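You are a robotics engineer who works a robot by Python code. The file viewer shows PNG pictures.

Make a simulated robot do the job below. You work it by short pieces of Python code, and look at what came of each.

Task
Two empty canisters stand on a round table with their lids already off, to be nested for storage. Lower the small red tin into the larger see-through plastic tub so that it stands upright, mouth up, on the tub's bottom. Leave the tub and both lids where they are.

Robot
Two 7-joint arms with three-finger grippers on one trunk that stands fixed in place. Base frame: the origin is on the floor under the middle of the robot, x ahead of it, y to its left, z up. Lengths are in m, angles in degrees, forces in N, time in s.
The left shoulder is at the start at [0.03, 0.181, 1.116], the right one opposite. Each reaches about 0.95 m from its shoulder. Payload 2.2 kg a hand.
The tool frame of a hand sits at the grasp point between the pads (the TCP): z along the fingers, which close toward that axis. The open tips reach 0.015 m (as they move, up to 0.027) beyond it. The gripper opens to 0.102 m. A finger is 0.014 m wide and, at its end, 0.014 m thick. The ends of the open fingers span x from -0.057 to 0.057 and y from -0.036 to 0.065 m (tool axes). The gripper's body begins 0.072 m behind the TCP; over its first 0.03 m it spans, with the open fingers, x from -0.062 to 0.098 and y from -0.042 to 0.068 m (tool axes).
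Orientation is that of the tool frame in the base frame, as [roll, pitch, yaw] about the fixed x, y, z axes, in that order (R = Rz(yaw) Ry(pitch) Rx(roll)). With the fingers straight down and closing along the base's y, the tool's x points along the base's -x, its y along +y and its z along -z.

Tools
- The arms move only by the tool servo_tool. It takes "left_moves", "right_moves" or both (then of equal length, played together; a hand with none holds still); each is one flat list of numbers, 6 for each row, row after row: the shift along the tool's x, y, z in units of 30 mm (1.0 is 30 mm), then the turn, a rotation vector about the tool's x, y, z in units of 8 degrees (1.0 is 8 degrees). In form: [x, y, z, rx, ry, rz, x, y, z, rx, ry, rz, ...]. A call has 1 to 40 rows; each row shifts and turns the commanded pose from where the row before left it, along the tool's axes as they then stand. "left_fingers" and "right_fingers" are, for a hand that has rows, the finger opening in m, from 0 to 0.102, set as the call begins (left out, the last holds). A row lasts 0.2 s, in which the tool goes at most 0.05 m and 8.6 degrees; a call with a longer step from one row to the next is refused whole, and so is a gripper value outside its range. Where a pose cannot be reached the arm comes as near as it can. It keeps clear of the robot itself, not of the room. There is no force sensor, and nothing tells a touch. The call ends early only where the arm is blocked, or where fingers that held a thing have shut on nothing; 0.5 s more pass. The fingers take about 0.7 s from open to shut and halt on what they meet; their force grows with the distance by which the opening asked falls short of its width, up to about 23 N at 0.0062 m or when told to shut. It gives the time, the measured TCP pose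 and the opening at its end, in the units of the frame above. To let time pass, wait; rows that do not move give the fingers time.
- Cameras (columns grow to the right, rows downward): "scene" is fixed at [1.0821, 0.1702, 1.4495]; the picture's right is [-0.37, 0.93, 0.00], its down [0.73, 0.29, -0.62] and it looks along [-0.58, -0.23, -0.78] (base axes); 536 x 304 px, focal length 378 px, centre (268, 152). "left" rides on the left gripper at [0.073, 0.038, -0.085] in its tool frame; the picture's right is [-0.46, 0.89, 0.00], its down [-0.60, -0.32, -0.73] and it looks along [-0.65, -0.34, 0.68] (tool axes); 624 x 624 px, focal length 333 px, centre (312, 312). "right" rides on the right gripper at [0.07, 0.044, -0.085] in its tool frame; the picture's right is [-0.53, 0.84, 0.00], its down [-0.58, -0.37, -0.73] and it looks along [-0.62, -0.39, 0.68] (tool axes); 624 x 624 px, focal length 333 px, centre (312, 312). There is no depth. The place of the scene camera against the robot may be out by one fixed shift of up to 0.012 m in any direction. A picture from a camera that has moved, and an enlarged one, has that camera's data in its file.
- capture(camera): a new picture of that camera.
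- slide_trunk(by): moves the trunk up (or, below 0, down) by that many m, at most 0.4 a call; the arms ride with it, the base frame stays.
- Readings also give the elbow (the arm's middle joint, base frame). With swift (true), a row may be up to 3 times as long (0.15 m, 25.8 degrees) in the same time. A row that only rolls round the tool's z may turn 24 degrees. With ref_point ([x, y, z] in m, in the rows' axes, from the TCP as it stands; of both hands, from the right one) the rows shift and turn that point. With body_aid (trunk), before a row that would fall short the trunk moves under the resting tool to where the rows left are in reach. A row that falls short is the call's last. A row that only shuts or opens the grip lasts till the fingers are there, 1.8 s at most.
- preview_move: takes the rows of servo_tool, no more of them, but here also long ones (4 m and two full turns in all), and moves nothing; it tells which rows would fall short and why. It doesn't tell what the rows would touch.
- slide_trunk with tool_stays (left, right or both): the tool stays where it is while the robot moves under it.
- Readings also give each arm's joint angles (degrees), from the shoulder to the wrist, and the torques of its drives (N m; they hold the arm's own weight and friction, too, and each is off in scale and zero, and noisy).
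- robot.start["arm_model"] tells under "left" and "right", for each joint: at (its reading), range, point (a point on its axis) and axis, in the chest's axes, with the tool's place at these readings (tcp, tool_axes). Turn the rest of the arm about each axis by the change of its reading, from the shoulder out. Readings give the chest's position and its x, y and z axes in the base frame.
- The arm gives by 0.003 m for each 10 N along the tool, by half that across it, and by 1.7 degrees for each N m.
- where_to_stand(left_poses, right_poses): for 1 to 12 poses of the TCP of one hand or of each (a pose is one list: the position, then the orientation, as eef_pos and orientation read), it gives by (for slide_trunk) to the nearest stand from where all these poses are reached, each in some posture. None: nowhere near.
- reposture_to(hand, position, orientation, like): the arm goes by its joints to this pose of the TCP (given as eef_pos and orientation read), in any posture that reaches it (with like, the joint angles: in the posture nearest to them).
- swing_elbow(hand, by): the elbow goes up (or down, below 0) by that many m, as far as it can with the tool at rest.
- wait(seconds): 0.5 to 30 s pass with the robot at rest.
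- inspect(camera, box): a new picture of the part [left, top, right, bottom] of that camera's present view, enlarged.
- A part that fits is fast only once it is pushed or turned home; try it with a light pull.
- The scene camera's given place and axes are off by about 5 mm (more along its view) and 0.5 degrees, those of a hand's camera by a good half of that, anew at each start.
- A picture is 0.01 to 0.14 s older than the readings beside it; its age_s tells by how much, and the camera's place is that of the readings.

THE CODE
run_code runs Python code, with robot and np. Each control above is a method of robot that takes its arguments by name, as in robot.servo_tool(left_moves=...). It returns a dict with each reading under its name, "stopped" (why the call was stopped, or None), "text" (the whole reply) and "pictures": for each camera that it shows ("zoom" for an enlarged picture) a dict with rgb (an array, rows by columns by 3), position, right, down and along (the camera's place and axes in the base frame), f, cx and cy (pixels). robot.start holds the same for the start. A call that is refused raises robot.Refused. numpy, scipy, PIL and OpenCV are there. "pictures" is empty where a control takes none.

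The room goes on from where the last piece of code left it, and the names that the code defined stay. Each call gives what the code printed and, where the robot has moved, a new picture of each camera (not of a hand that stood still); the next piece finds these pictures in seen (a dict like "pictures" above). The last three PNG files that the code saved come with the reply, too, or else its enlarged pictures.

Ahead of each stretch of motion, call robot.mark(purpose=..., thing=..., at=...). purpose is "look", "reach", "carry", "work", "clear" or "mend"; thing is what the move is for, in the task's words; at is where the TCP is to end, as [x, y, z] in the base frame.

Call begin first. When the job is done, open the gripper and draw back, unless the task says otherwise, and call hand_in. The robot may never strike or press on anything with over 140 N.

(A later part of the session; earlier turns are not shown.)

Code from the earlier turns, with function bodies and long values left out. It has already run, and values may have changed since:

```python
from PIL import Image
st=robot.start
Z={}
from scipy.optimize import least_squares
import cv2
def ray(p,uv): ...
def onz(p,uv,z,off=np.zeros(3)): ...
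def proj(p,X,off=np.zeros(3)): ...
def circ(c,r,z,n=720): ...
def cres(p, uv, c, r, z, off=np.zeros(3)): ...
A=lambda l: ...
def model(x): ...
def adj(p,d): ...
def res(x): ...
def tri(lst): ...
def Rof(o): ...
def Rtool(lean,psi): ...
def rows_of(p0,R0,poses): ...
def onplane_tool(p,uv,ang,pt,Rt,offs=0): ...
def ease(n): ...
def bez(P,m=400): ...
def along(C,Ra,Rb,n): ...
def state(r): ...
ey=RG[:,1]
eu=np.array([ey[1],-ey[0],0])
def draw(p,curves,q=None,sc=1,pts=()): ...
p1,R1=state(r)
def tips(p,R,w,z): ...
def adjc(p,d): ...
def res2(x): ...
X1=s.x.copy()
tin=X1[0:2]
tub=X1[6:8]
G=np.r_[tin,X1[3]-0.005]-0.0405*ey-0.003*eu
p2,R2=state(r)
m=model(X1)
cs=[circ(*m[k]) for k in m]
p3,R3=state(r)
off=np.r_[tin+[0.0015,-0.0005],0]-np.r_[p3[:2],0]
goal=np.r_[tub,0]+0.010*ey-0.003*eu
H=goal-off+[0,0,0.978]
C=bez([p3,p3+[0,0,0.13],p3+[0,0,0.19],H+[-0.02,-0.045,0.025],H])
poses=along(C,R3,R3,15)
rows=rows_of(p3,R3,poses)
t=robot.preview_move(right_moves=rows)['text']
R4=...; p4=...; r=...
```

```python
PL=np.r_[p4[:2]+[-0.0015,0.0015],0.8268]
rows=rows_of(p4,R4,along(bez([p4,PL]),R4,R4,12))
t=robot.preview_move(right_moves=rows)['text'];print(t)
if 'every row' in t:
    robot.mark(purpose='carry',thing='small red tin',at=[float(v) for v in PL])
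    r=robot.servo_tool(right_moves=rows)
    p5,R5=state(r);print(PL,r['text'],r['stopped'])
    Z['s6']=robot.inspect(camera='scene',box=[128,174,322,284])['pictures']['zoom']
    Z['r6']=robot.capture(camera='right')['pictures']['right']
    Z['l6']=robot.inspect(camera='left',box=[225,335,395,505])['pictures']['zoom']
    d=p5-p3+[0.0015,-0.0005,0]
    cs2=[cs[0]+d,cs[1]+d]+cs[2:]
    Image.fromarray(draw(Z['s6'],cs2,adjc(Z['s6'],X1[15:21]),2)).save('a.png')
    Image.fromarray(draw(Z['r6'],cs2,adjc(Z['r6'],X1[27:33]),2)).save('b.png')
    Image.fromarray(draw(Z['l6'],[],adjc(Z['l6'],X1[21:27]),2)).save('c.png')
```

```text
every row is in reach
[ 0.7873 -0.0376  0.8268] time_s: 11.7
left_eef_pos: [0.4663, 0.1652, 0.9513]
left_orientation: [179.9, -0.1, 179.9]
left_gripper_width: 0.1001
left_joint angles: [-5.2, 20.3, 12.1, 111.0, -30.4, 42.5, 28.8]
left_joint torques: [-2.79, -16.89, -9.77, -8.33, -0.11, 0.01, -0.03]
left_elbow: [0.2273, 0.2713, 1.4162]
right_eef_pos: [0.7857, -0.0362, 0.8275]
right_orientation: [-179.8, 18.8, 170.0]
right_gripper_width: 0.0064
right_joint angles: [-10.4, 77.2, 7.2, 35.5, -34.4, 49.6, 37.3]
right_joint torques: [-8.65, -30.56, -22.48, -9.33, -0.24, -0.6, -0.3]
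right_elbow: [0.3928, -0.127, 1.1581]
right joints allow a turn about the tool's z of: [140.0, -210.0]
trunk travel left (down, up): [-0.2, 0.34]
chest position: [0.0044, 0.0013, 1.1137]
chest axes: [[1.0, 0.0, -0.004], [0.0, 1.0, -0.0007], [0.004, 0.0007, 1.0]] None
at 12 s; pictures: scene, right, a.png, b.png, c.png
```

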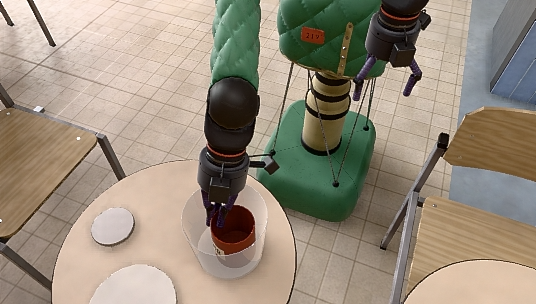

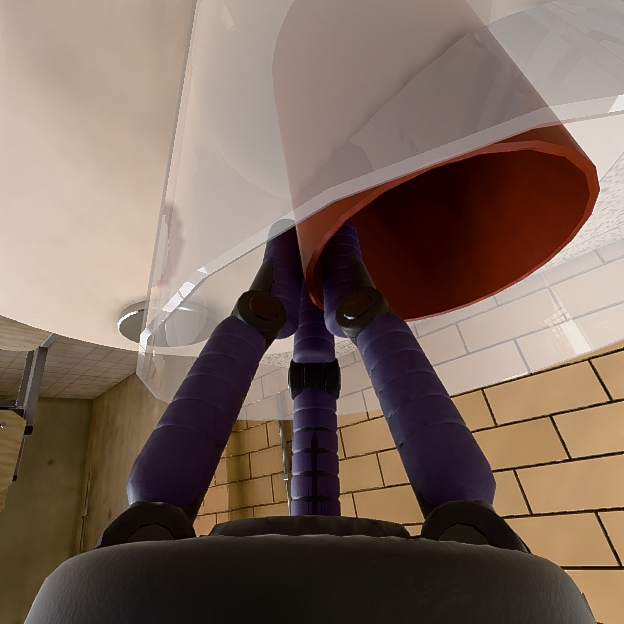

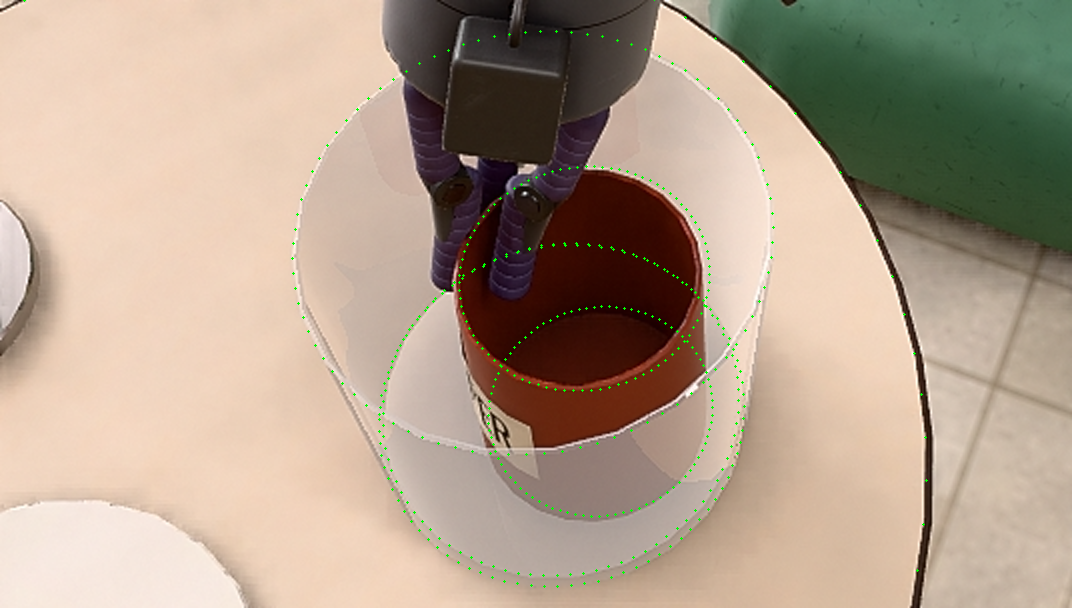

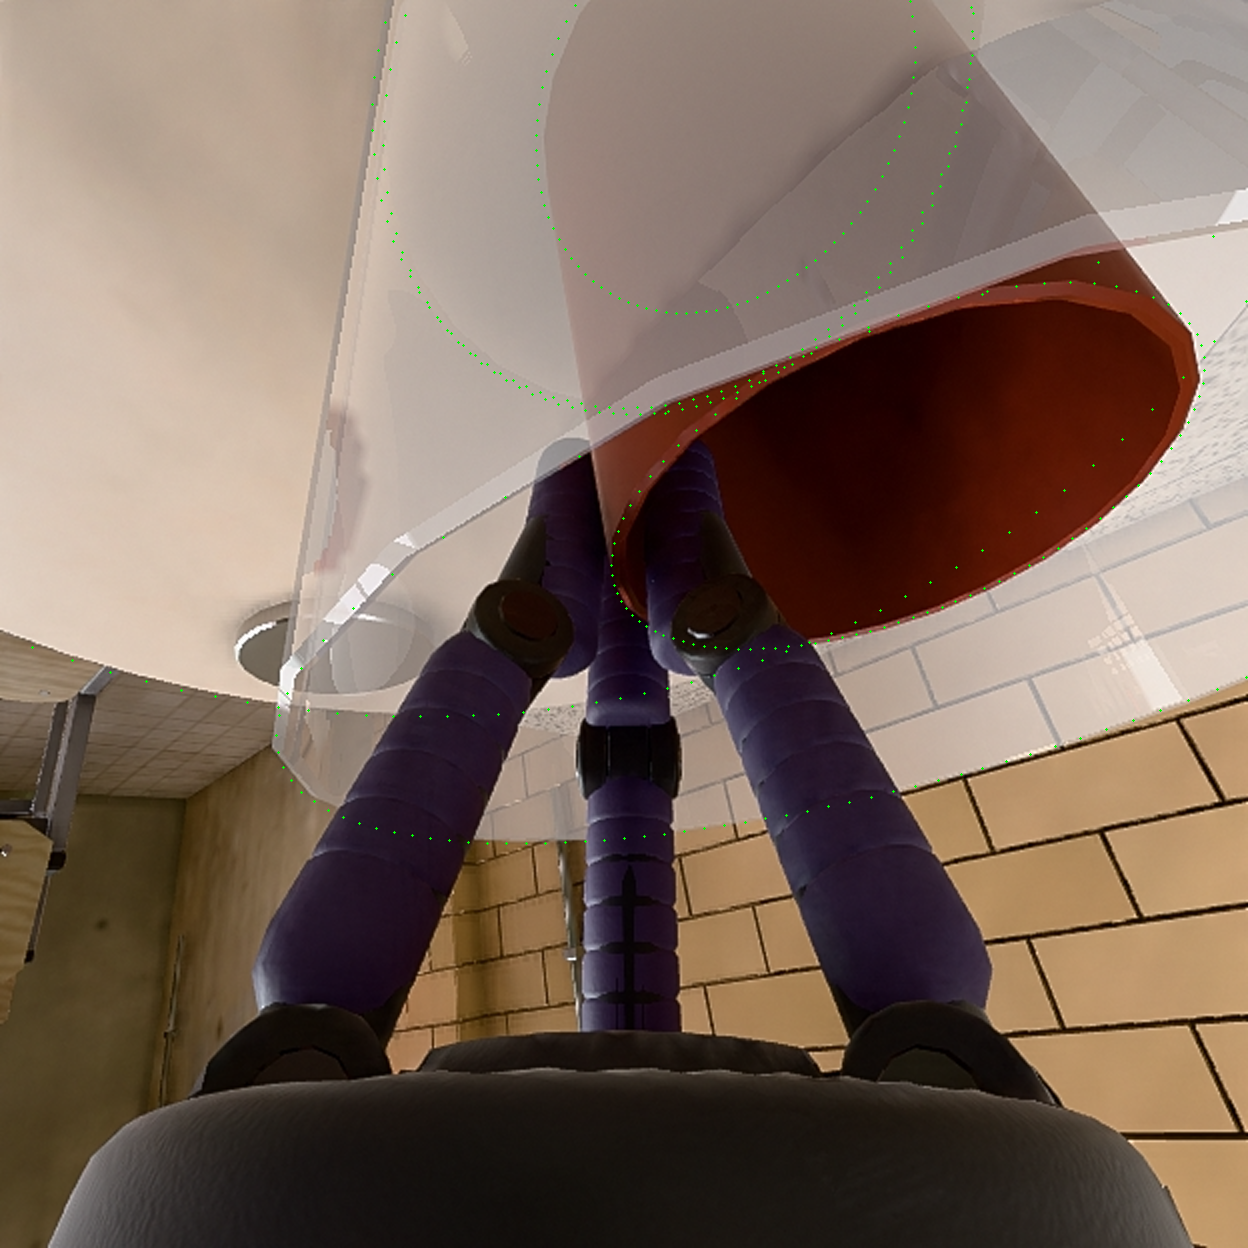

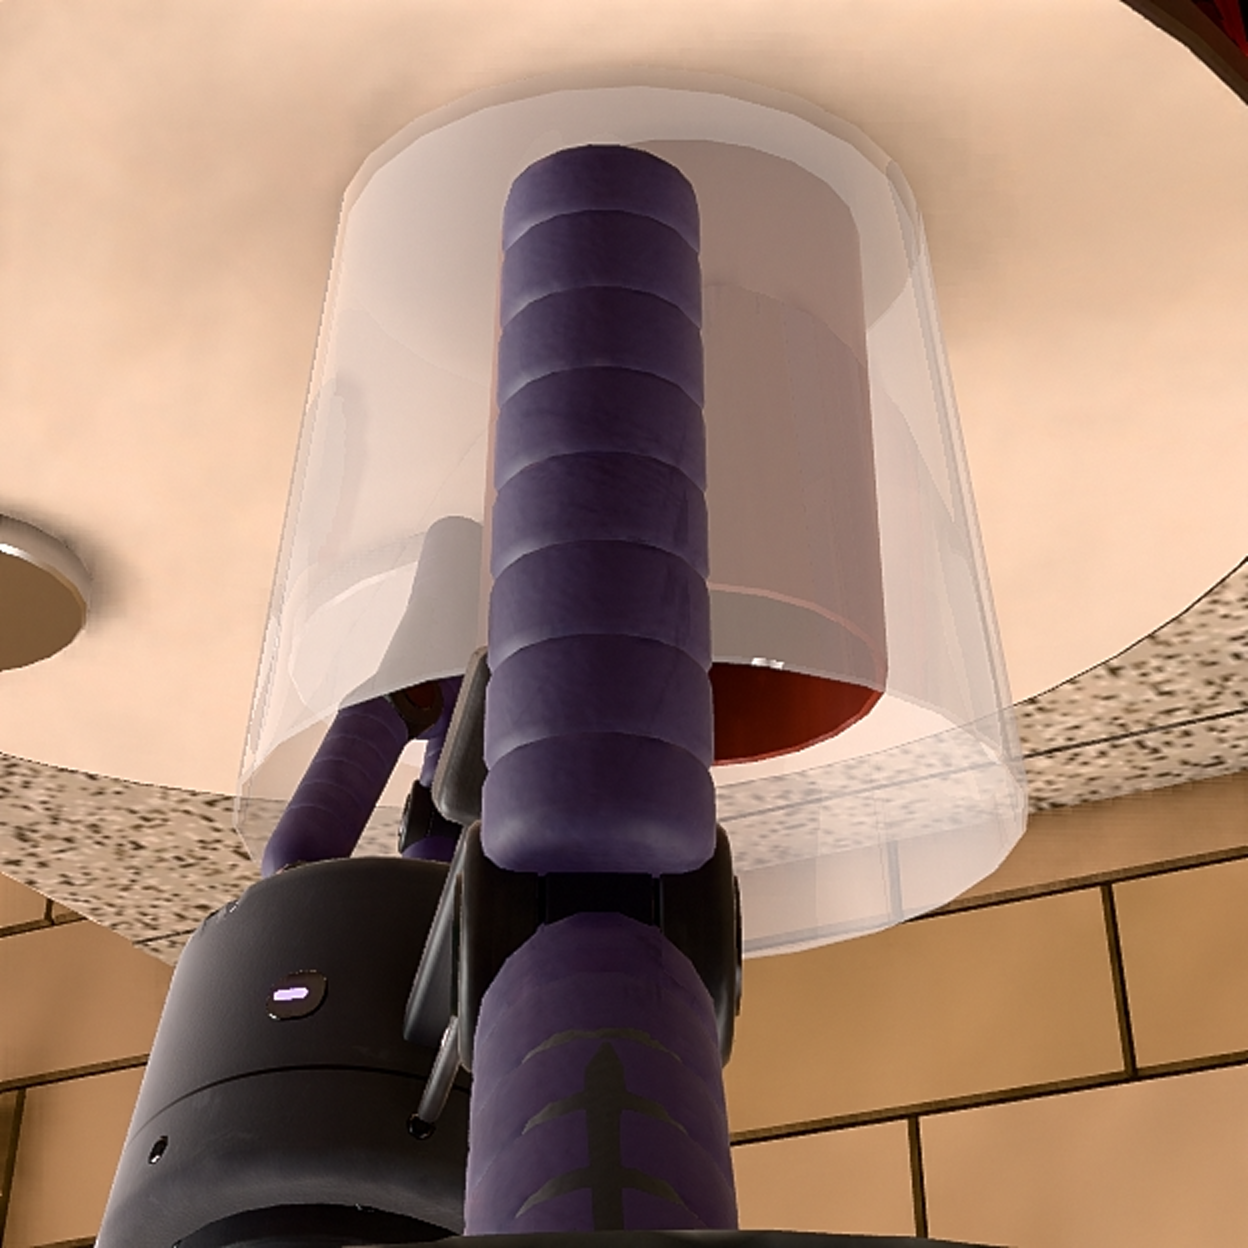

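```python
q=adjc(Z['r6'],X1[27:33])
uv=A([(272,745),(283,668),(398,536),(652,377),(1085,219),(1245,191),(305,795),(480,840),(560,842),(720,826),(960,776),(1130,730),(1240,682)])/2
s=least_squares(lambda x:np.r_[cres(q,uv,x[:2],0.0742,x[2])],[0.8,-0.011,0.859],x_scale=0.01);print(s.x,np.round(s.fun,1))
tc=s.x
def clear(p,R,w):
    best=1
    for a in np.radians([90,-30,-150]):
        e=np.array([np.cos(a),np.sin(a),0]);t=np.array([-np.sin(a),np.cos(a),0]);rk=w/2+0.017
        b=0.031*e+[0,0,-0.075];k=rk*e+[0,0,-0.075+np.sqrt(0.0545**2-(rk-0.031)**2)]
        S=[(b+(k-b)*f,0.0085) for f in np.linspace(0,1,30)]+[(k+t*g,0.008) for g in(-0.006,0.006)]
        for c,rad in S:
            X=p+R@c;rr=np.linalg.norm(X[:2]-tc[:2]);dz=X[2]-tc[2]
            dd=np.hypot(0.072-rr,dz) if dz>0 else 0.072+0.07*dz-rr
            best=min(best,dd-rad)
    return best
for w in(0.0064,0.016,0.018,0.02,0.024):
    print(w,[round(clear(p5+[0,0,dz],R5,w),4) for dz in(-0.0015,0.005,0.01,0.02,0.03,0.04)])
a=Z['r5']['rgb'].astype(int);b=Z['r6']['rgb'].astype(int);c=Z['r4']['rgb']
Image.fromarray(np.hstack([cv2.resize(x[130:330,440:610].astype(np.uint8),None,fx=2.4,fy=2.4) for x in(c,a,b)])).save('a.png')
```

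```text
[ 0.7979 -0.0093  0.8587] [ -6.2  -2.1   4.8  10.2   3.7 -10.8  -0.8  -0.4   2.2   2.1   4.2  12.5   3.8]
0.0064 [np.float64(0.0047), np.float64(0.0074), np.float64(0.0095), np.float64(0.0125), np.float64(0.0167), np.float64(0.0237)]
0.016 [np.float64(0.0022), np.float64(0.0044), np.float64(0.0061), np.float64(0.0081), np.float64(0.0123), np.float64(0.0196)]
0.018 [np.float64(0.0017), np.float64(0.0038), np.float64(0.0054), np.float64(0.0072), np.float64(0.0114), np.float64(0.0188)]
0.02 [np.float64(0.0012), np.float64(0.0031), np.float64(0.0047), np.float64(0.0063), np.float64(0.0105), np.float64(0.0181)]
0.024 [np.float64(0.0001), np.float64(0.0019), np.float64(0.0032), np.float64(0.0045), np.float64(0.0087), np.float64(0.0165)]
at 12 s; pictures: a.png
```

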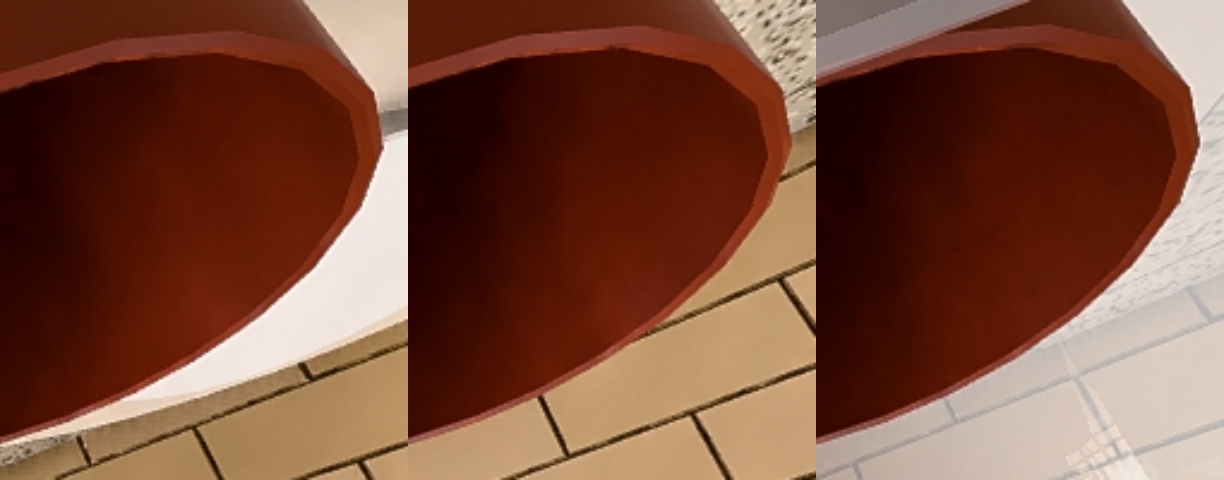

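```python
PL=p5+[0.0045,0,-0.002]
print([round(clear(PL,R5,w),4) for w in(0.016,0.018,0.02)])
robot.mark(purpose='carry',thing='small red tin',at=[float(v) for v in PL])
r=robot.servo_tool(right_moves=rows_of(p5,R5,[(p5+[0.004,0,-0.0004],R5),(PL,R5)]))
p6,R6=state(r);print(PL,p6,r['right_orientation'],r['right_gripper_width'],r['stopped'],r['right_joint torques'])
Z['r7']=robot.capture(camera='right')['pictures']['right']
Z['s7']=robot.inspect(camera='scene',box=[128,174,322,284])['pictures']['zoom']
Image.fromarray(np.hstack([cv2.resize(Z[x]['rgb'][130:330,440:610],None,fx=2.4,fy=2.4) for x in('r4','r6','r7')])).save('a.png')
Image.fromarray(draw(Z['s7'],cs[2:],adjc(Z['s7'],X1[15:21]),2)).save('b.png')
```

```text
[np.float64(0.0055), np.float64(0.005), np.float64(0.0046)]
[ 0.7902 -0.0362  0.8255] [ 0.789  -0.0362  0.8278] [-179.9, 18.4, 170.0] 0.0064 None [-7.78, -28.92, -21.41, -8.99, -0.46, -1.02, -0.26]
at 12 s; pictures: scene, right, a.png, b.png
```

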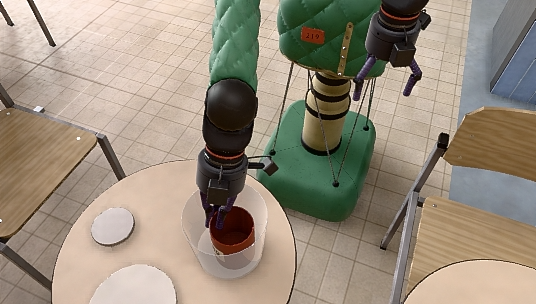

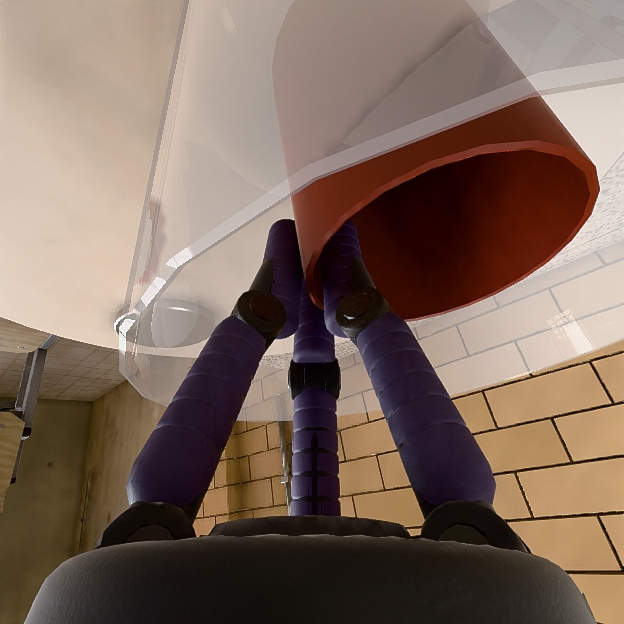

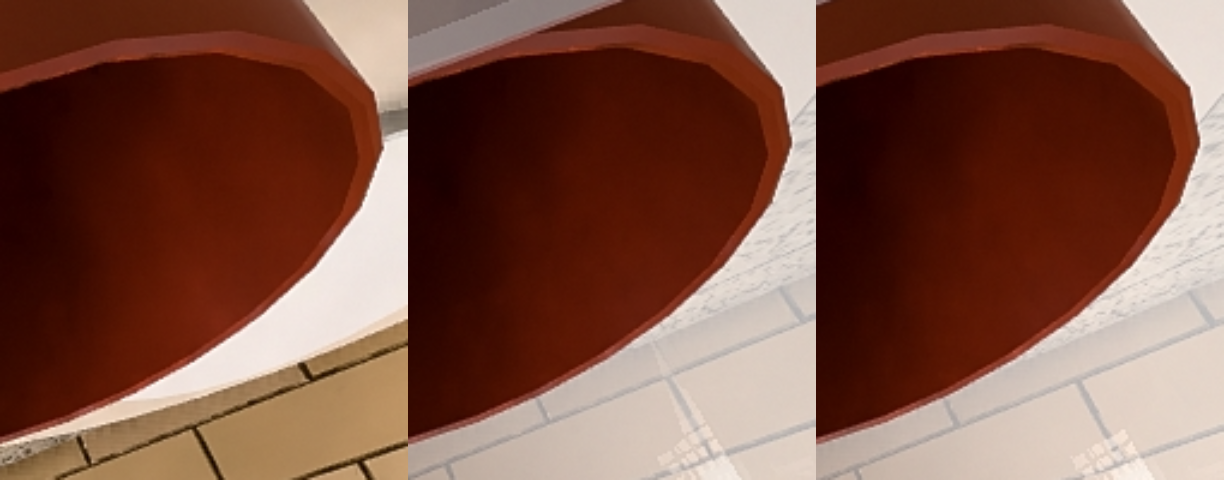

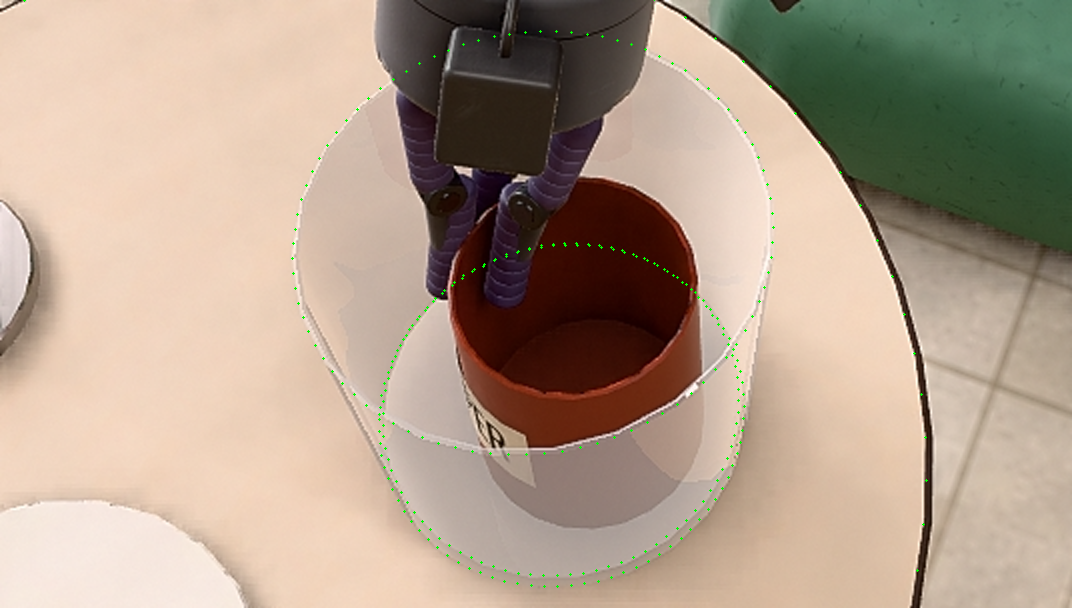

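```python
END=np.array([0.68,-0.13,0.975])
robot.mark(purpose='clear',thing='small red tin',at=[float(v) for v in END])
r=robot.servo_tool(right_moves=[0]*6,right_fingers=0.019)
p7,R7=state(r);print(p7,r['right_orientation'],r['right_gripper_width'],r['stopped'],r['right_joint torques'])
Z['r8']=robot.capture(camera='right')['pictures']['right']
Z['s8']=robot.inspect(camera='scene',box=[128,174,322,284])['pictures']['zoom']
Image.fromarray(np.hstack([cv2.resize(Z[x]['rgb'][130:330,440:610],None,fx=2.4,fy=2.4) for x in('r4','r7','r8')])).save('a.png')
Image.fromarray(draw(Z['s8'],cs[2:],adjc(Z['s8'],X1[15:21]),2)).save('b.png')
```

```text
[ 0.792  -0.038   0.8244] [179.9, 19.0, 170.0] 0.0164 None [-8.89, -30.29, -21.87, -8.85, -0.27, -0.38, -0.29]
at 14 s; pictures: scene, right, a.png, b.png
```

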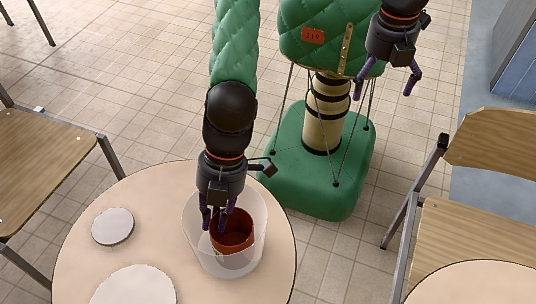

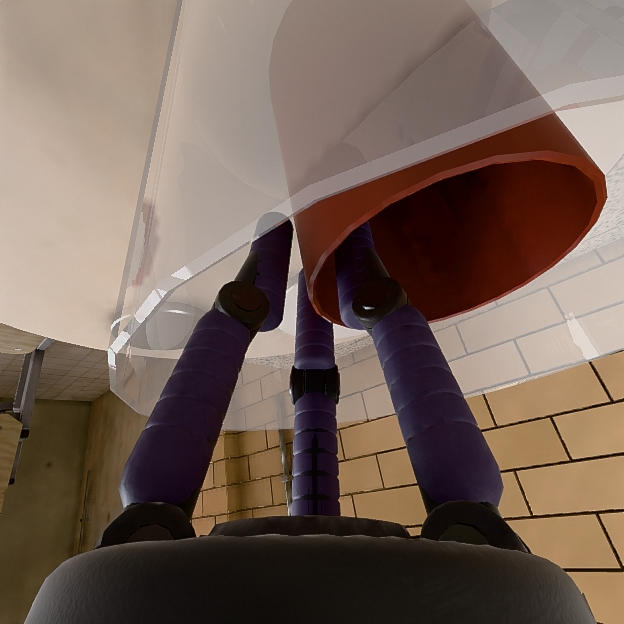

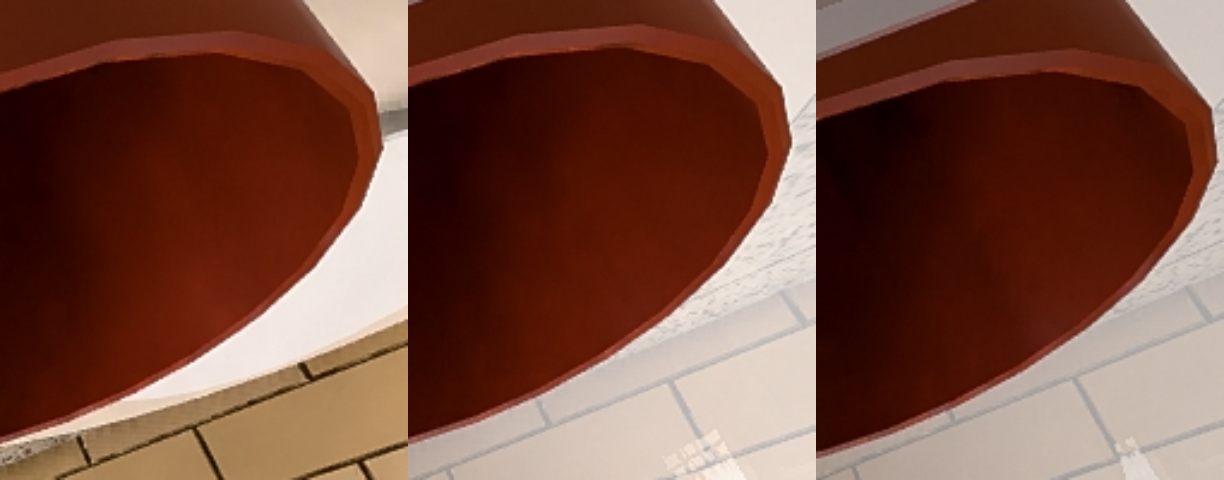

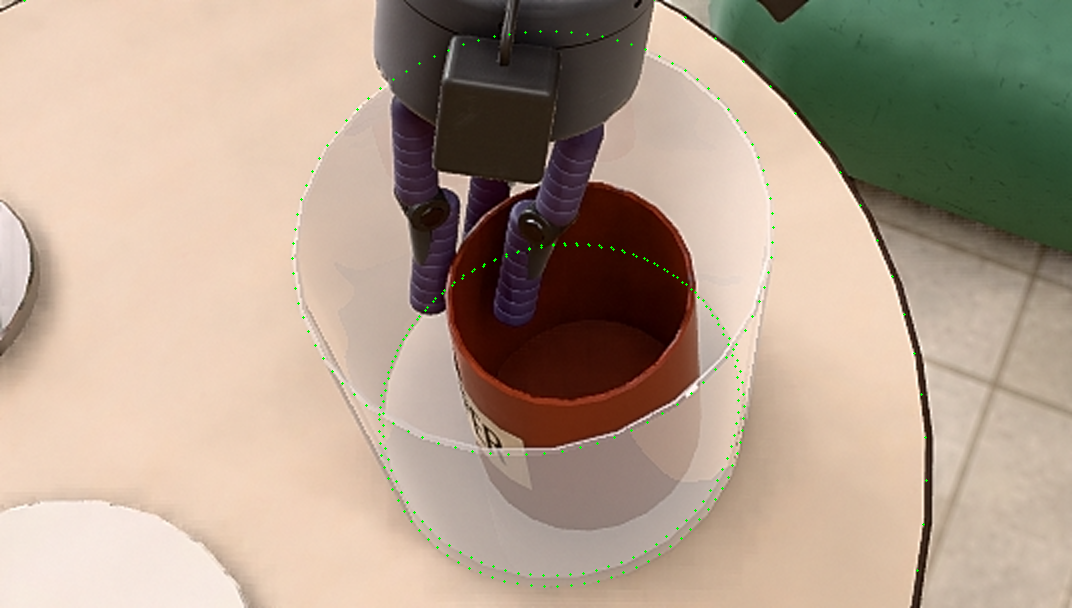

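```python
MID=p7+[-0.008,0,0.10]
ps1=along(bez([p7,p7+[0,0.001,0.06],MID]),R7,R7,6)
ps2=along(bez([MID,MID+[-0.02,-0.01,0.04],END]),R7,Rtool(10,-5),6)
t=robot.preview_move(right_moves=rows_of(p7,R7,ps1+ps2))['text'];print(t)
if 'every row' in t:
    r=robot.servo_tool(right_moves=rows_of(p7,R7,ps1));print(r['right_eef_pos'],r['stopped'])
    if r['stopped'] is None:
        r=robot.servo_tool(right_moves=rows_of(MID,R7,ps2),right_fingers=0.1);print(r['right_eef_pos'],r['right_gripper_width'],r['stopped'])
Z['s9']=robot.inspect(camera='scene',box=[60,160,314,304])['pictures']['zoom']
Z['l9']=robot.inspect(camera='left',box=[225,335,395,505])['pictures']['zoom']
c9=[0.8005,0.002]
cs3=[circ(c9,0.0397,0.833),circ(c9,0.0397,0.734)]+cs[2:]
Image.fromarray(draw(Z['s9'],cs3,adjc(Z['s9'],X1[15:21]),2)).save('a.png')
Image.fromarray(draw(Z['l9'],cs3,adjc(Z['l9'],X1[21:27]),1)).save('b.png')
Image.fromarray(np.vstack([st['pictures']['scene']['rgb'],robot.capture(camera='scene')['pictures']['scene']['rgb']])).save('c.png')
```

```text
every row is in reach
[0.7821, -0.0365, 0.9235] None
[0.6805, -0.1285, 0.9729] 0.0984 None
at 18 s; pictures: scene, right, a.png, b.png, c.png
```

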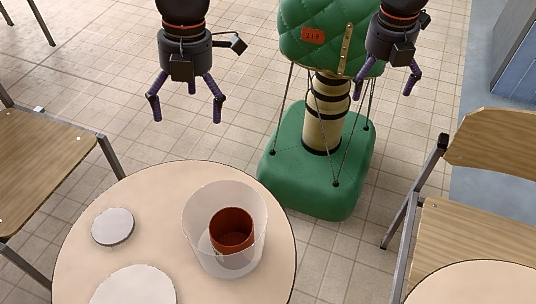

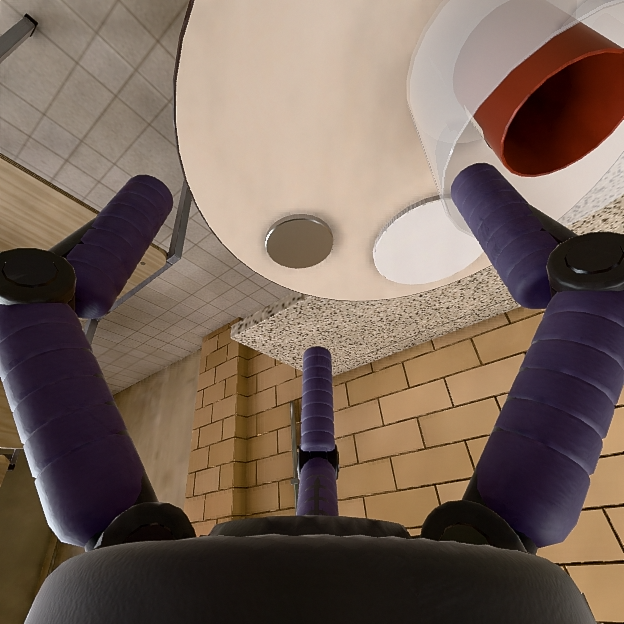

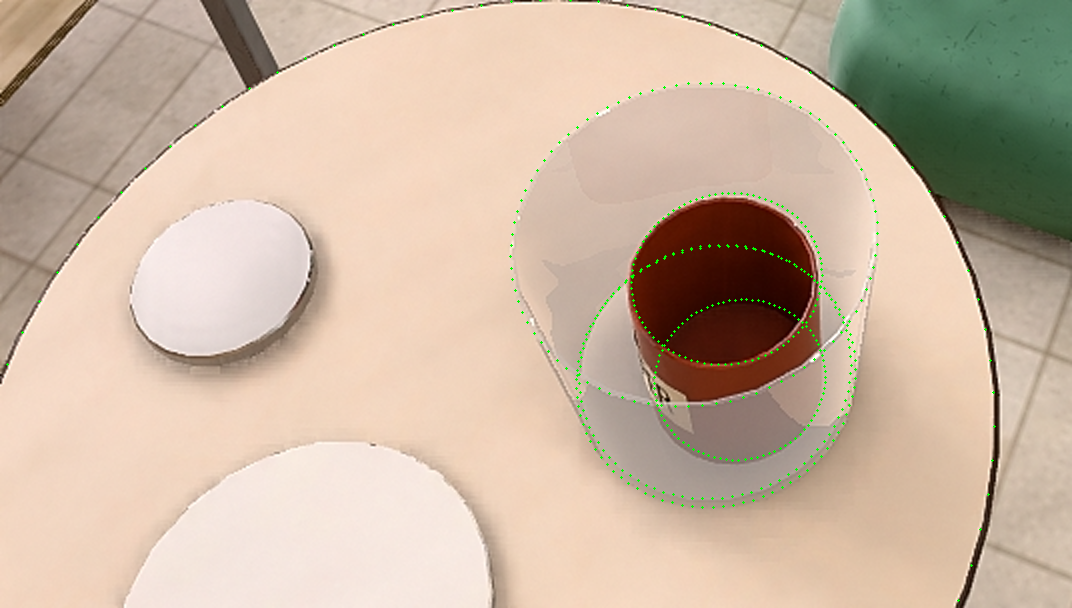

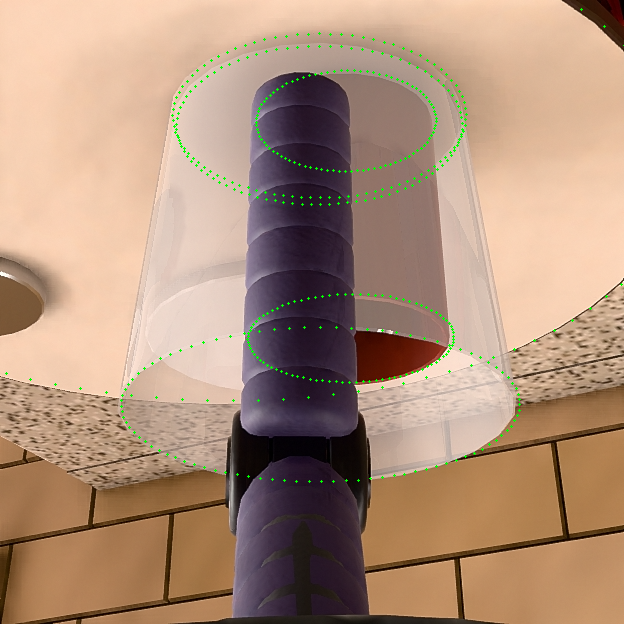

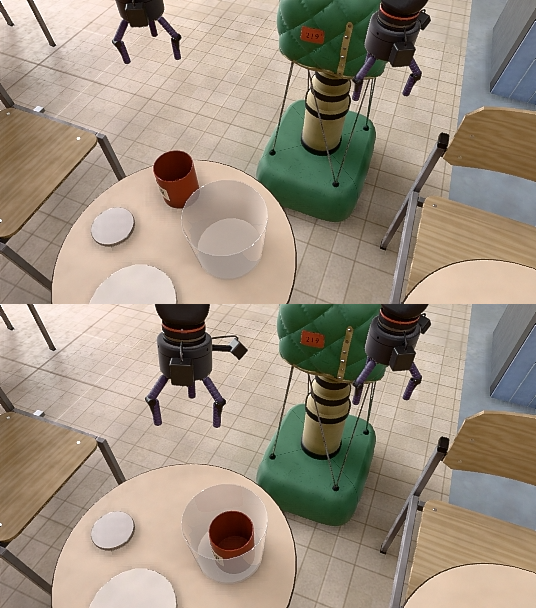

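Request:
hand_in()

```text
Handed in.
```

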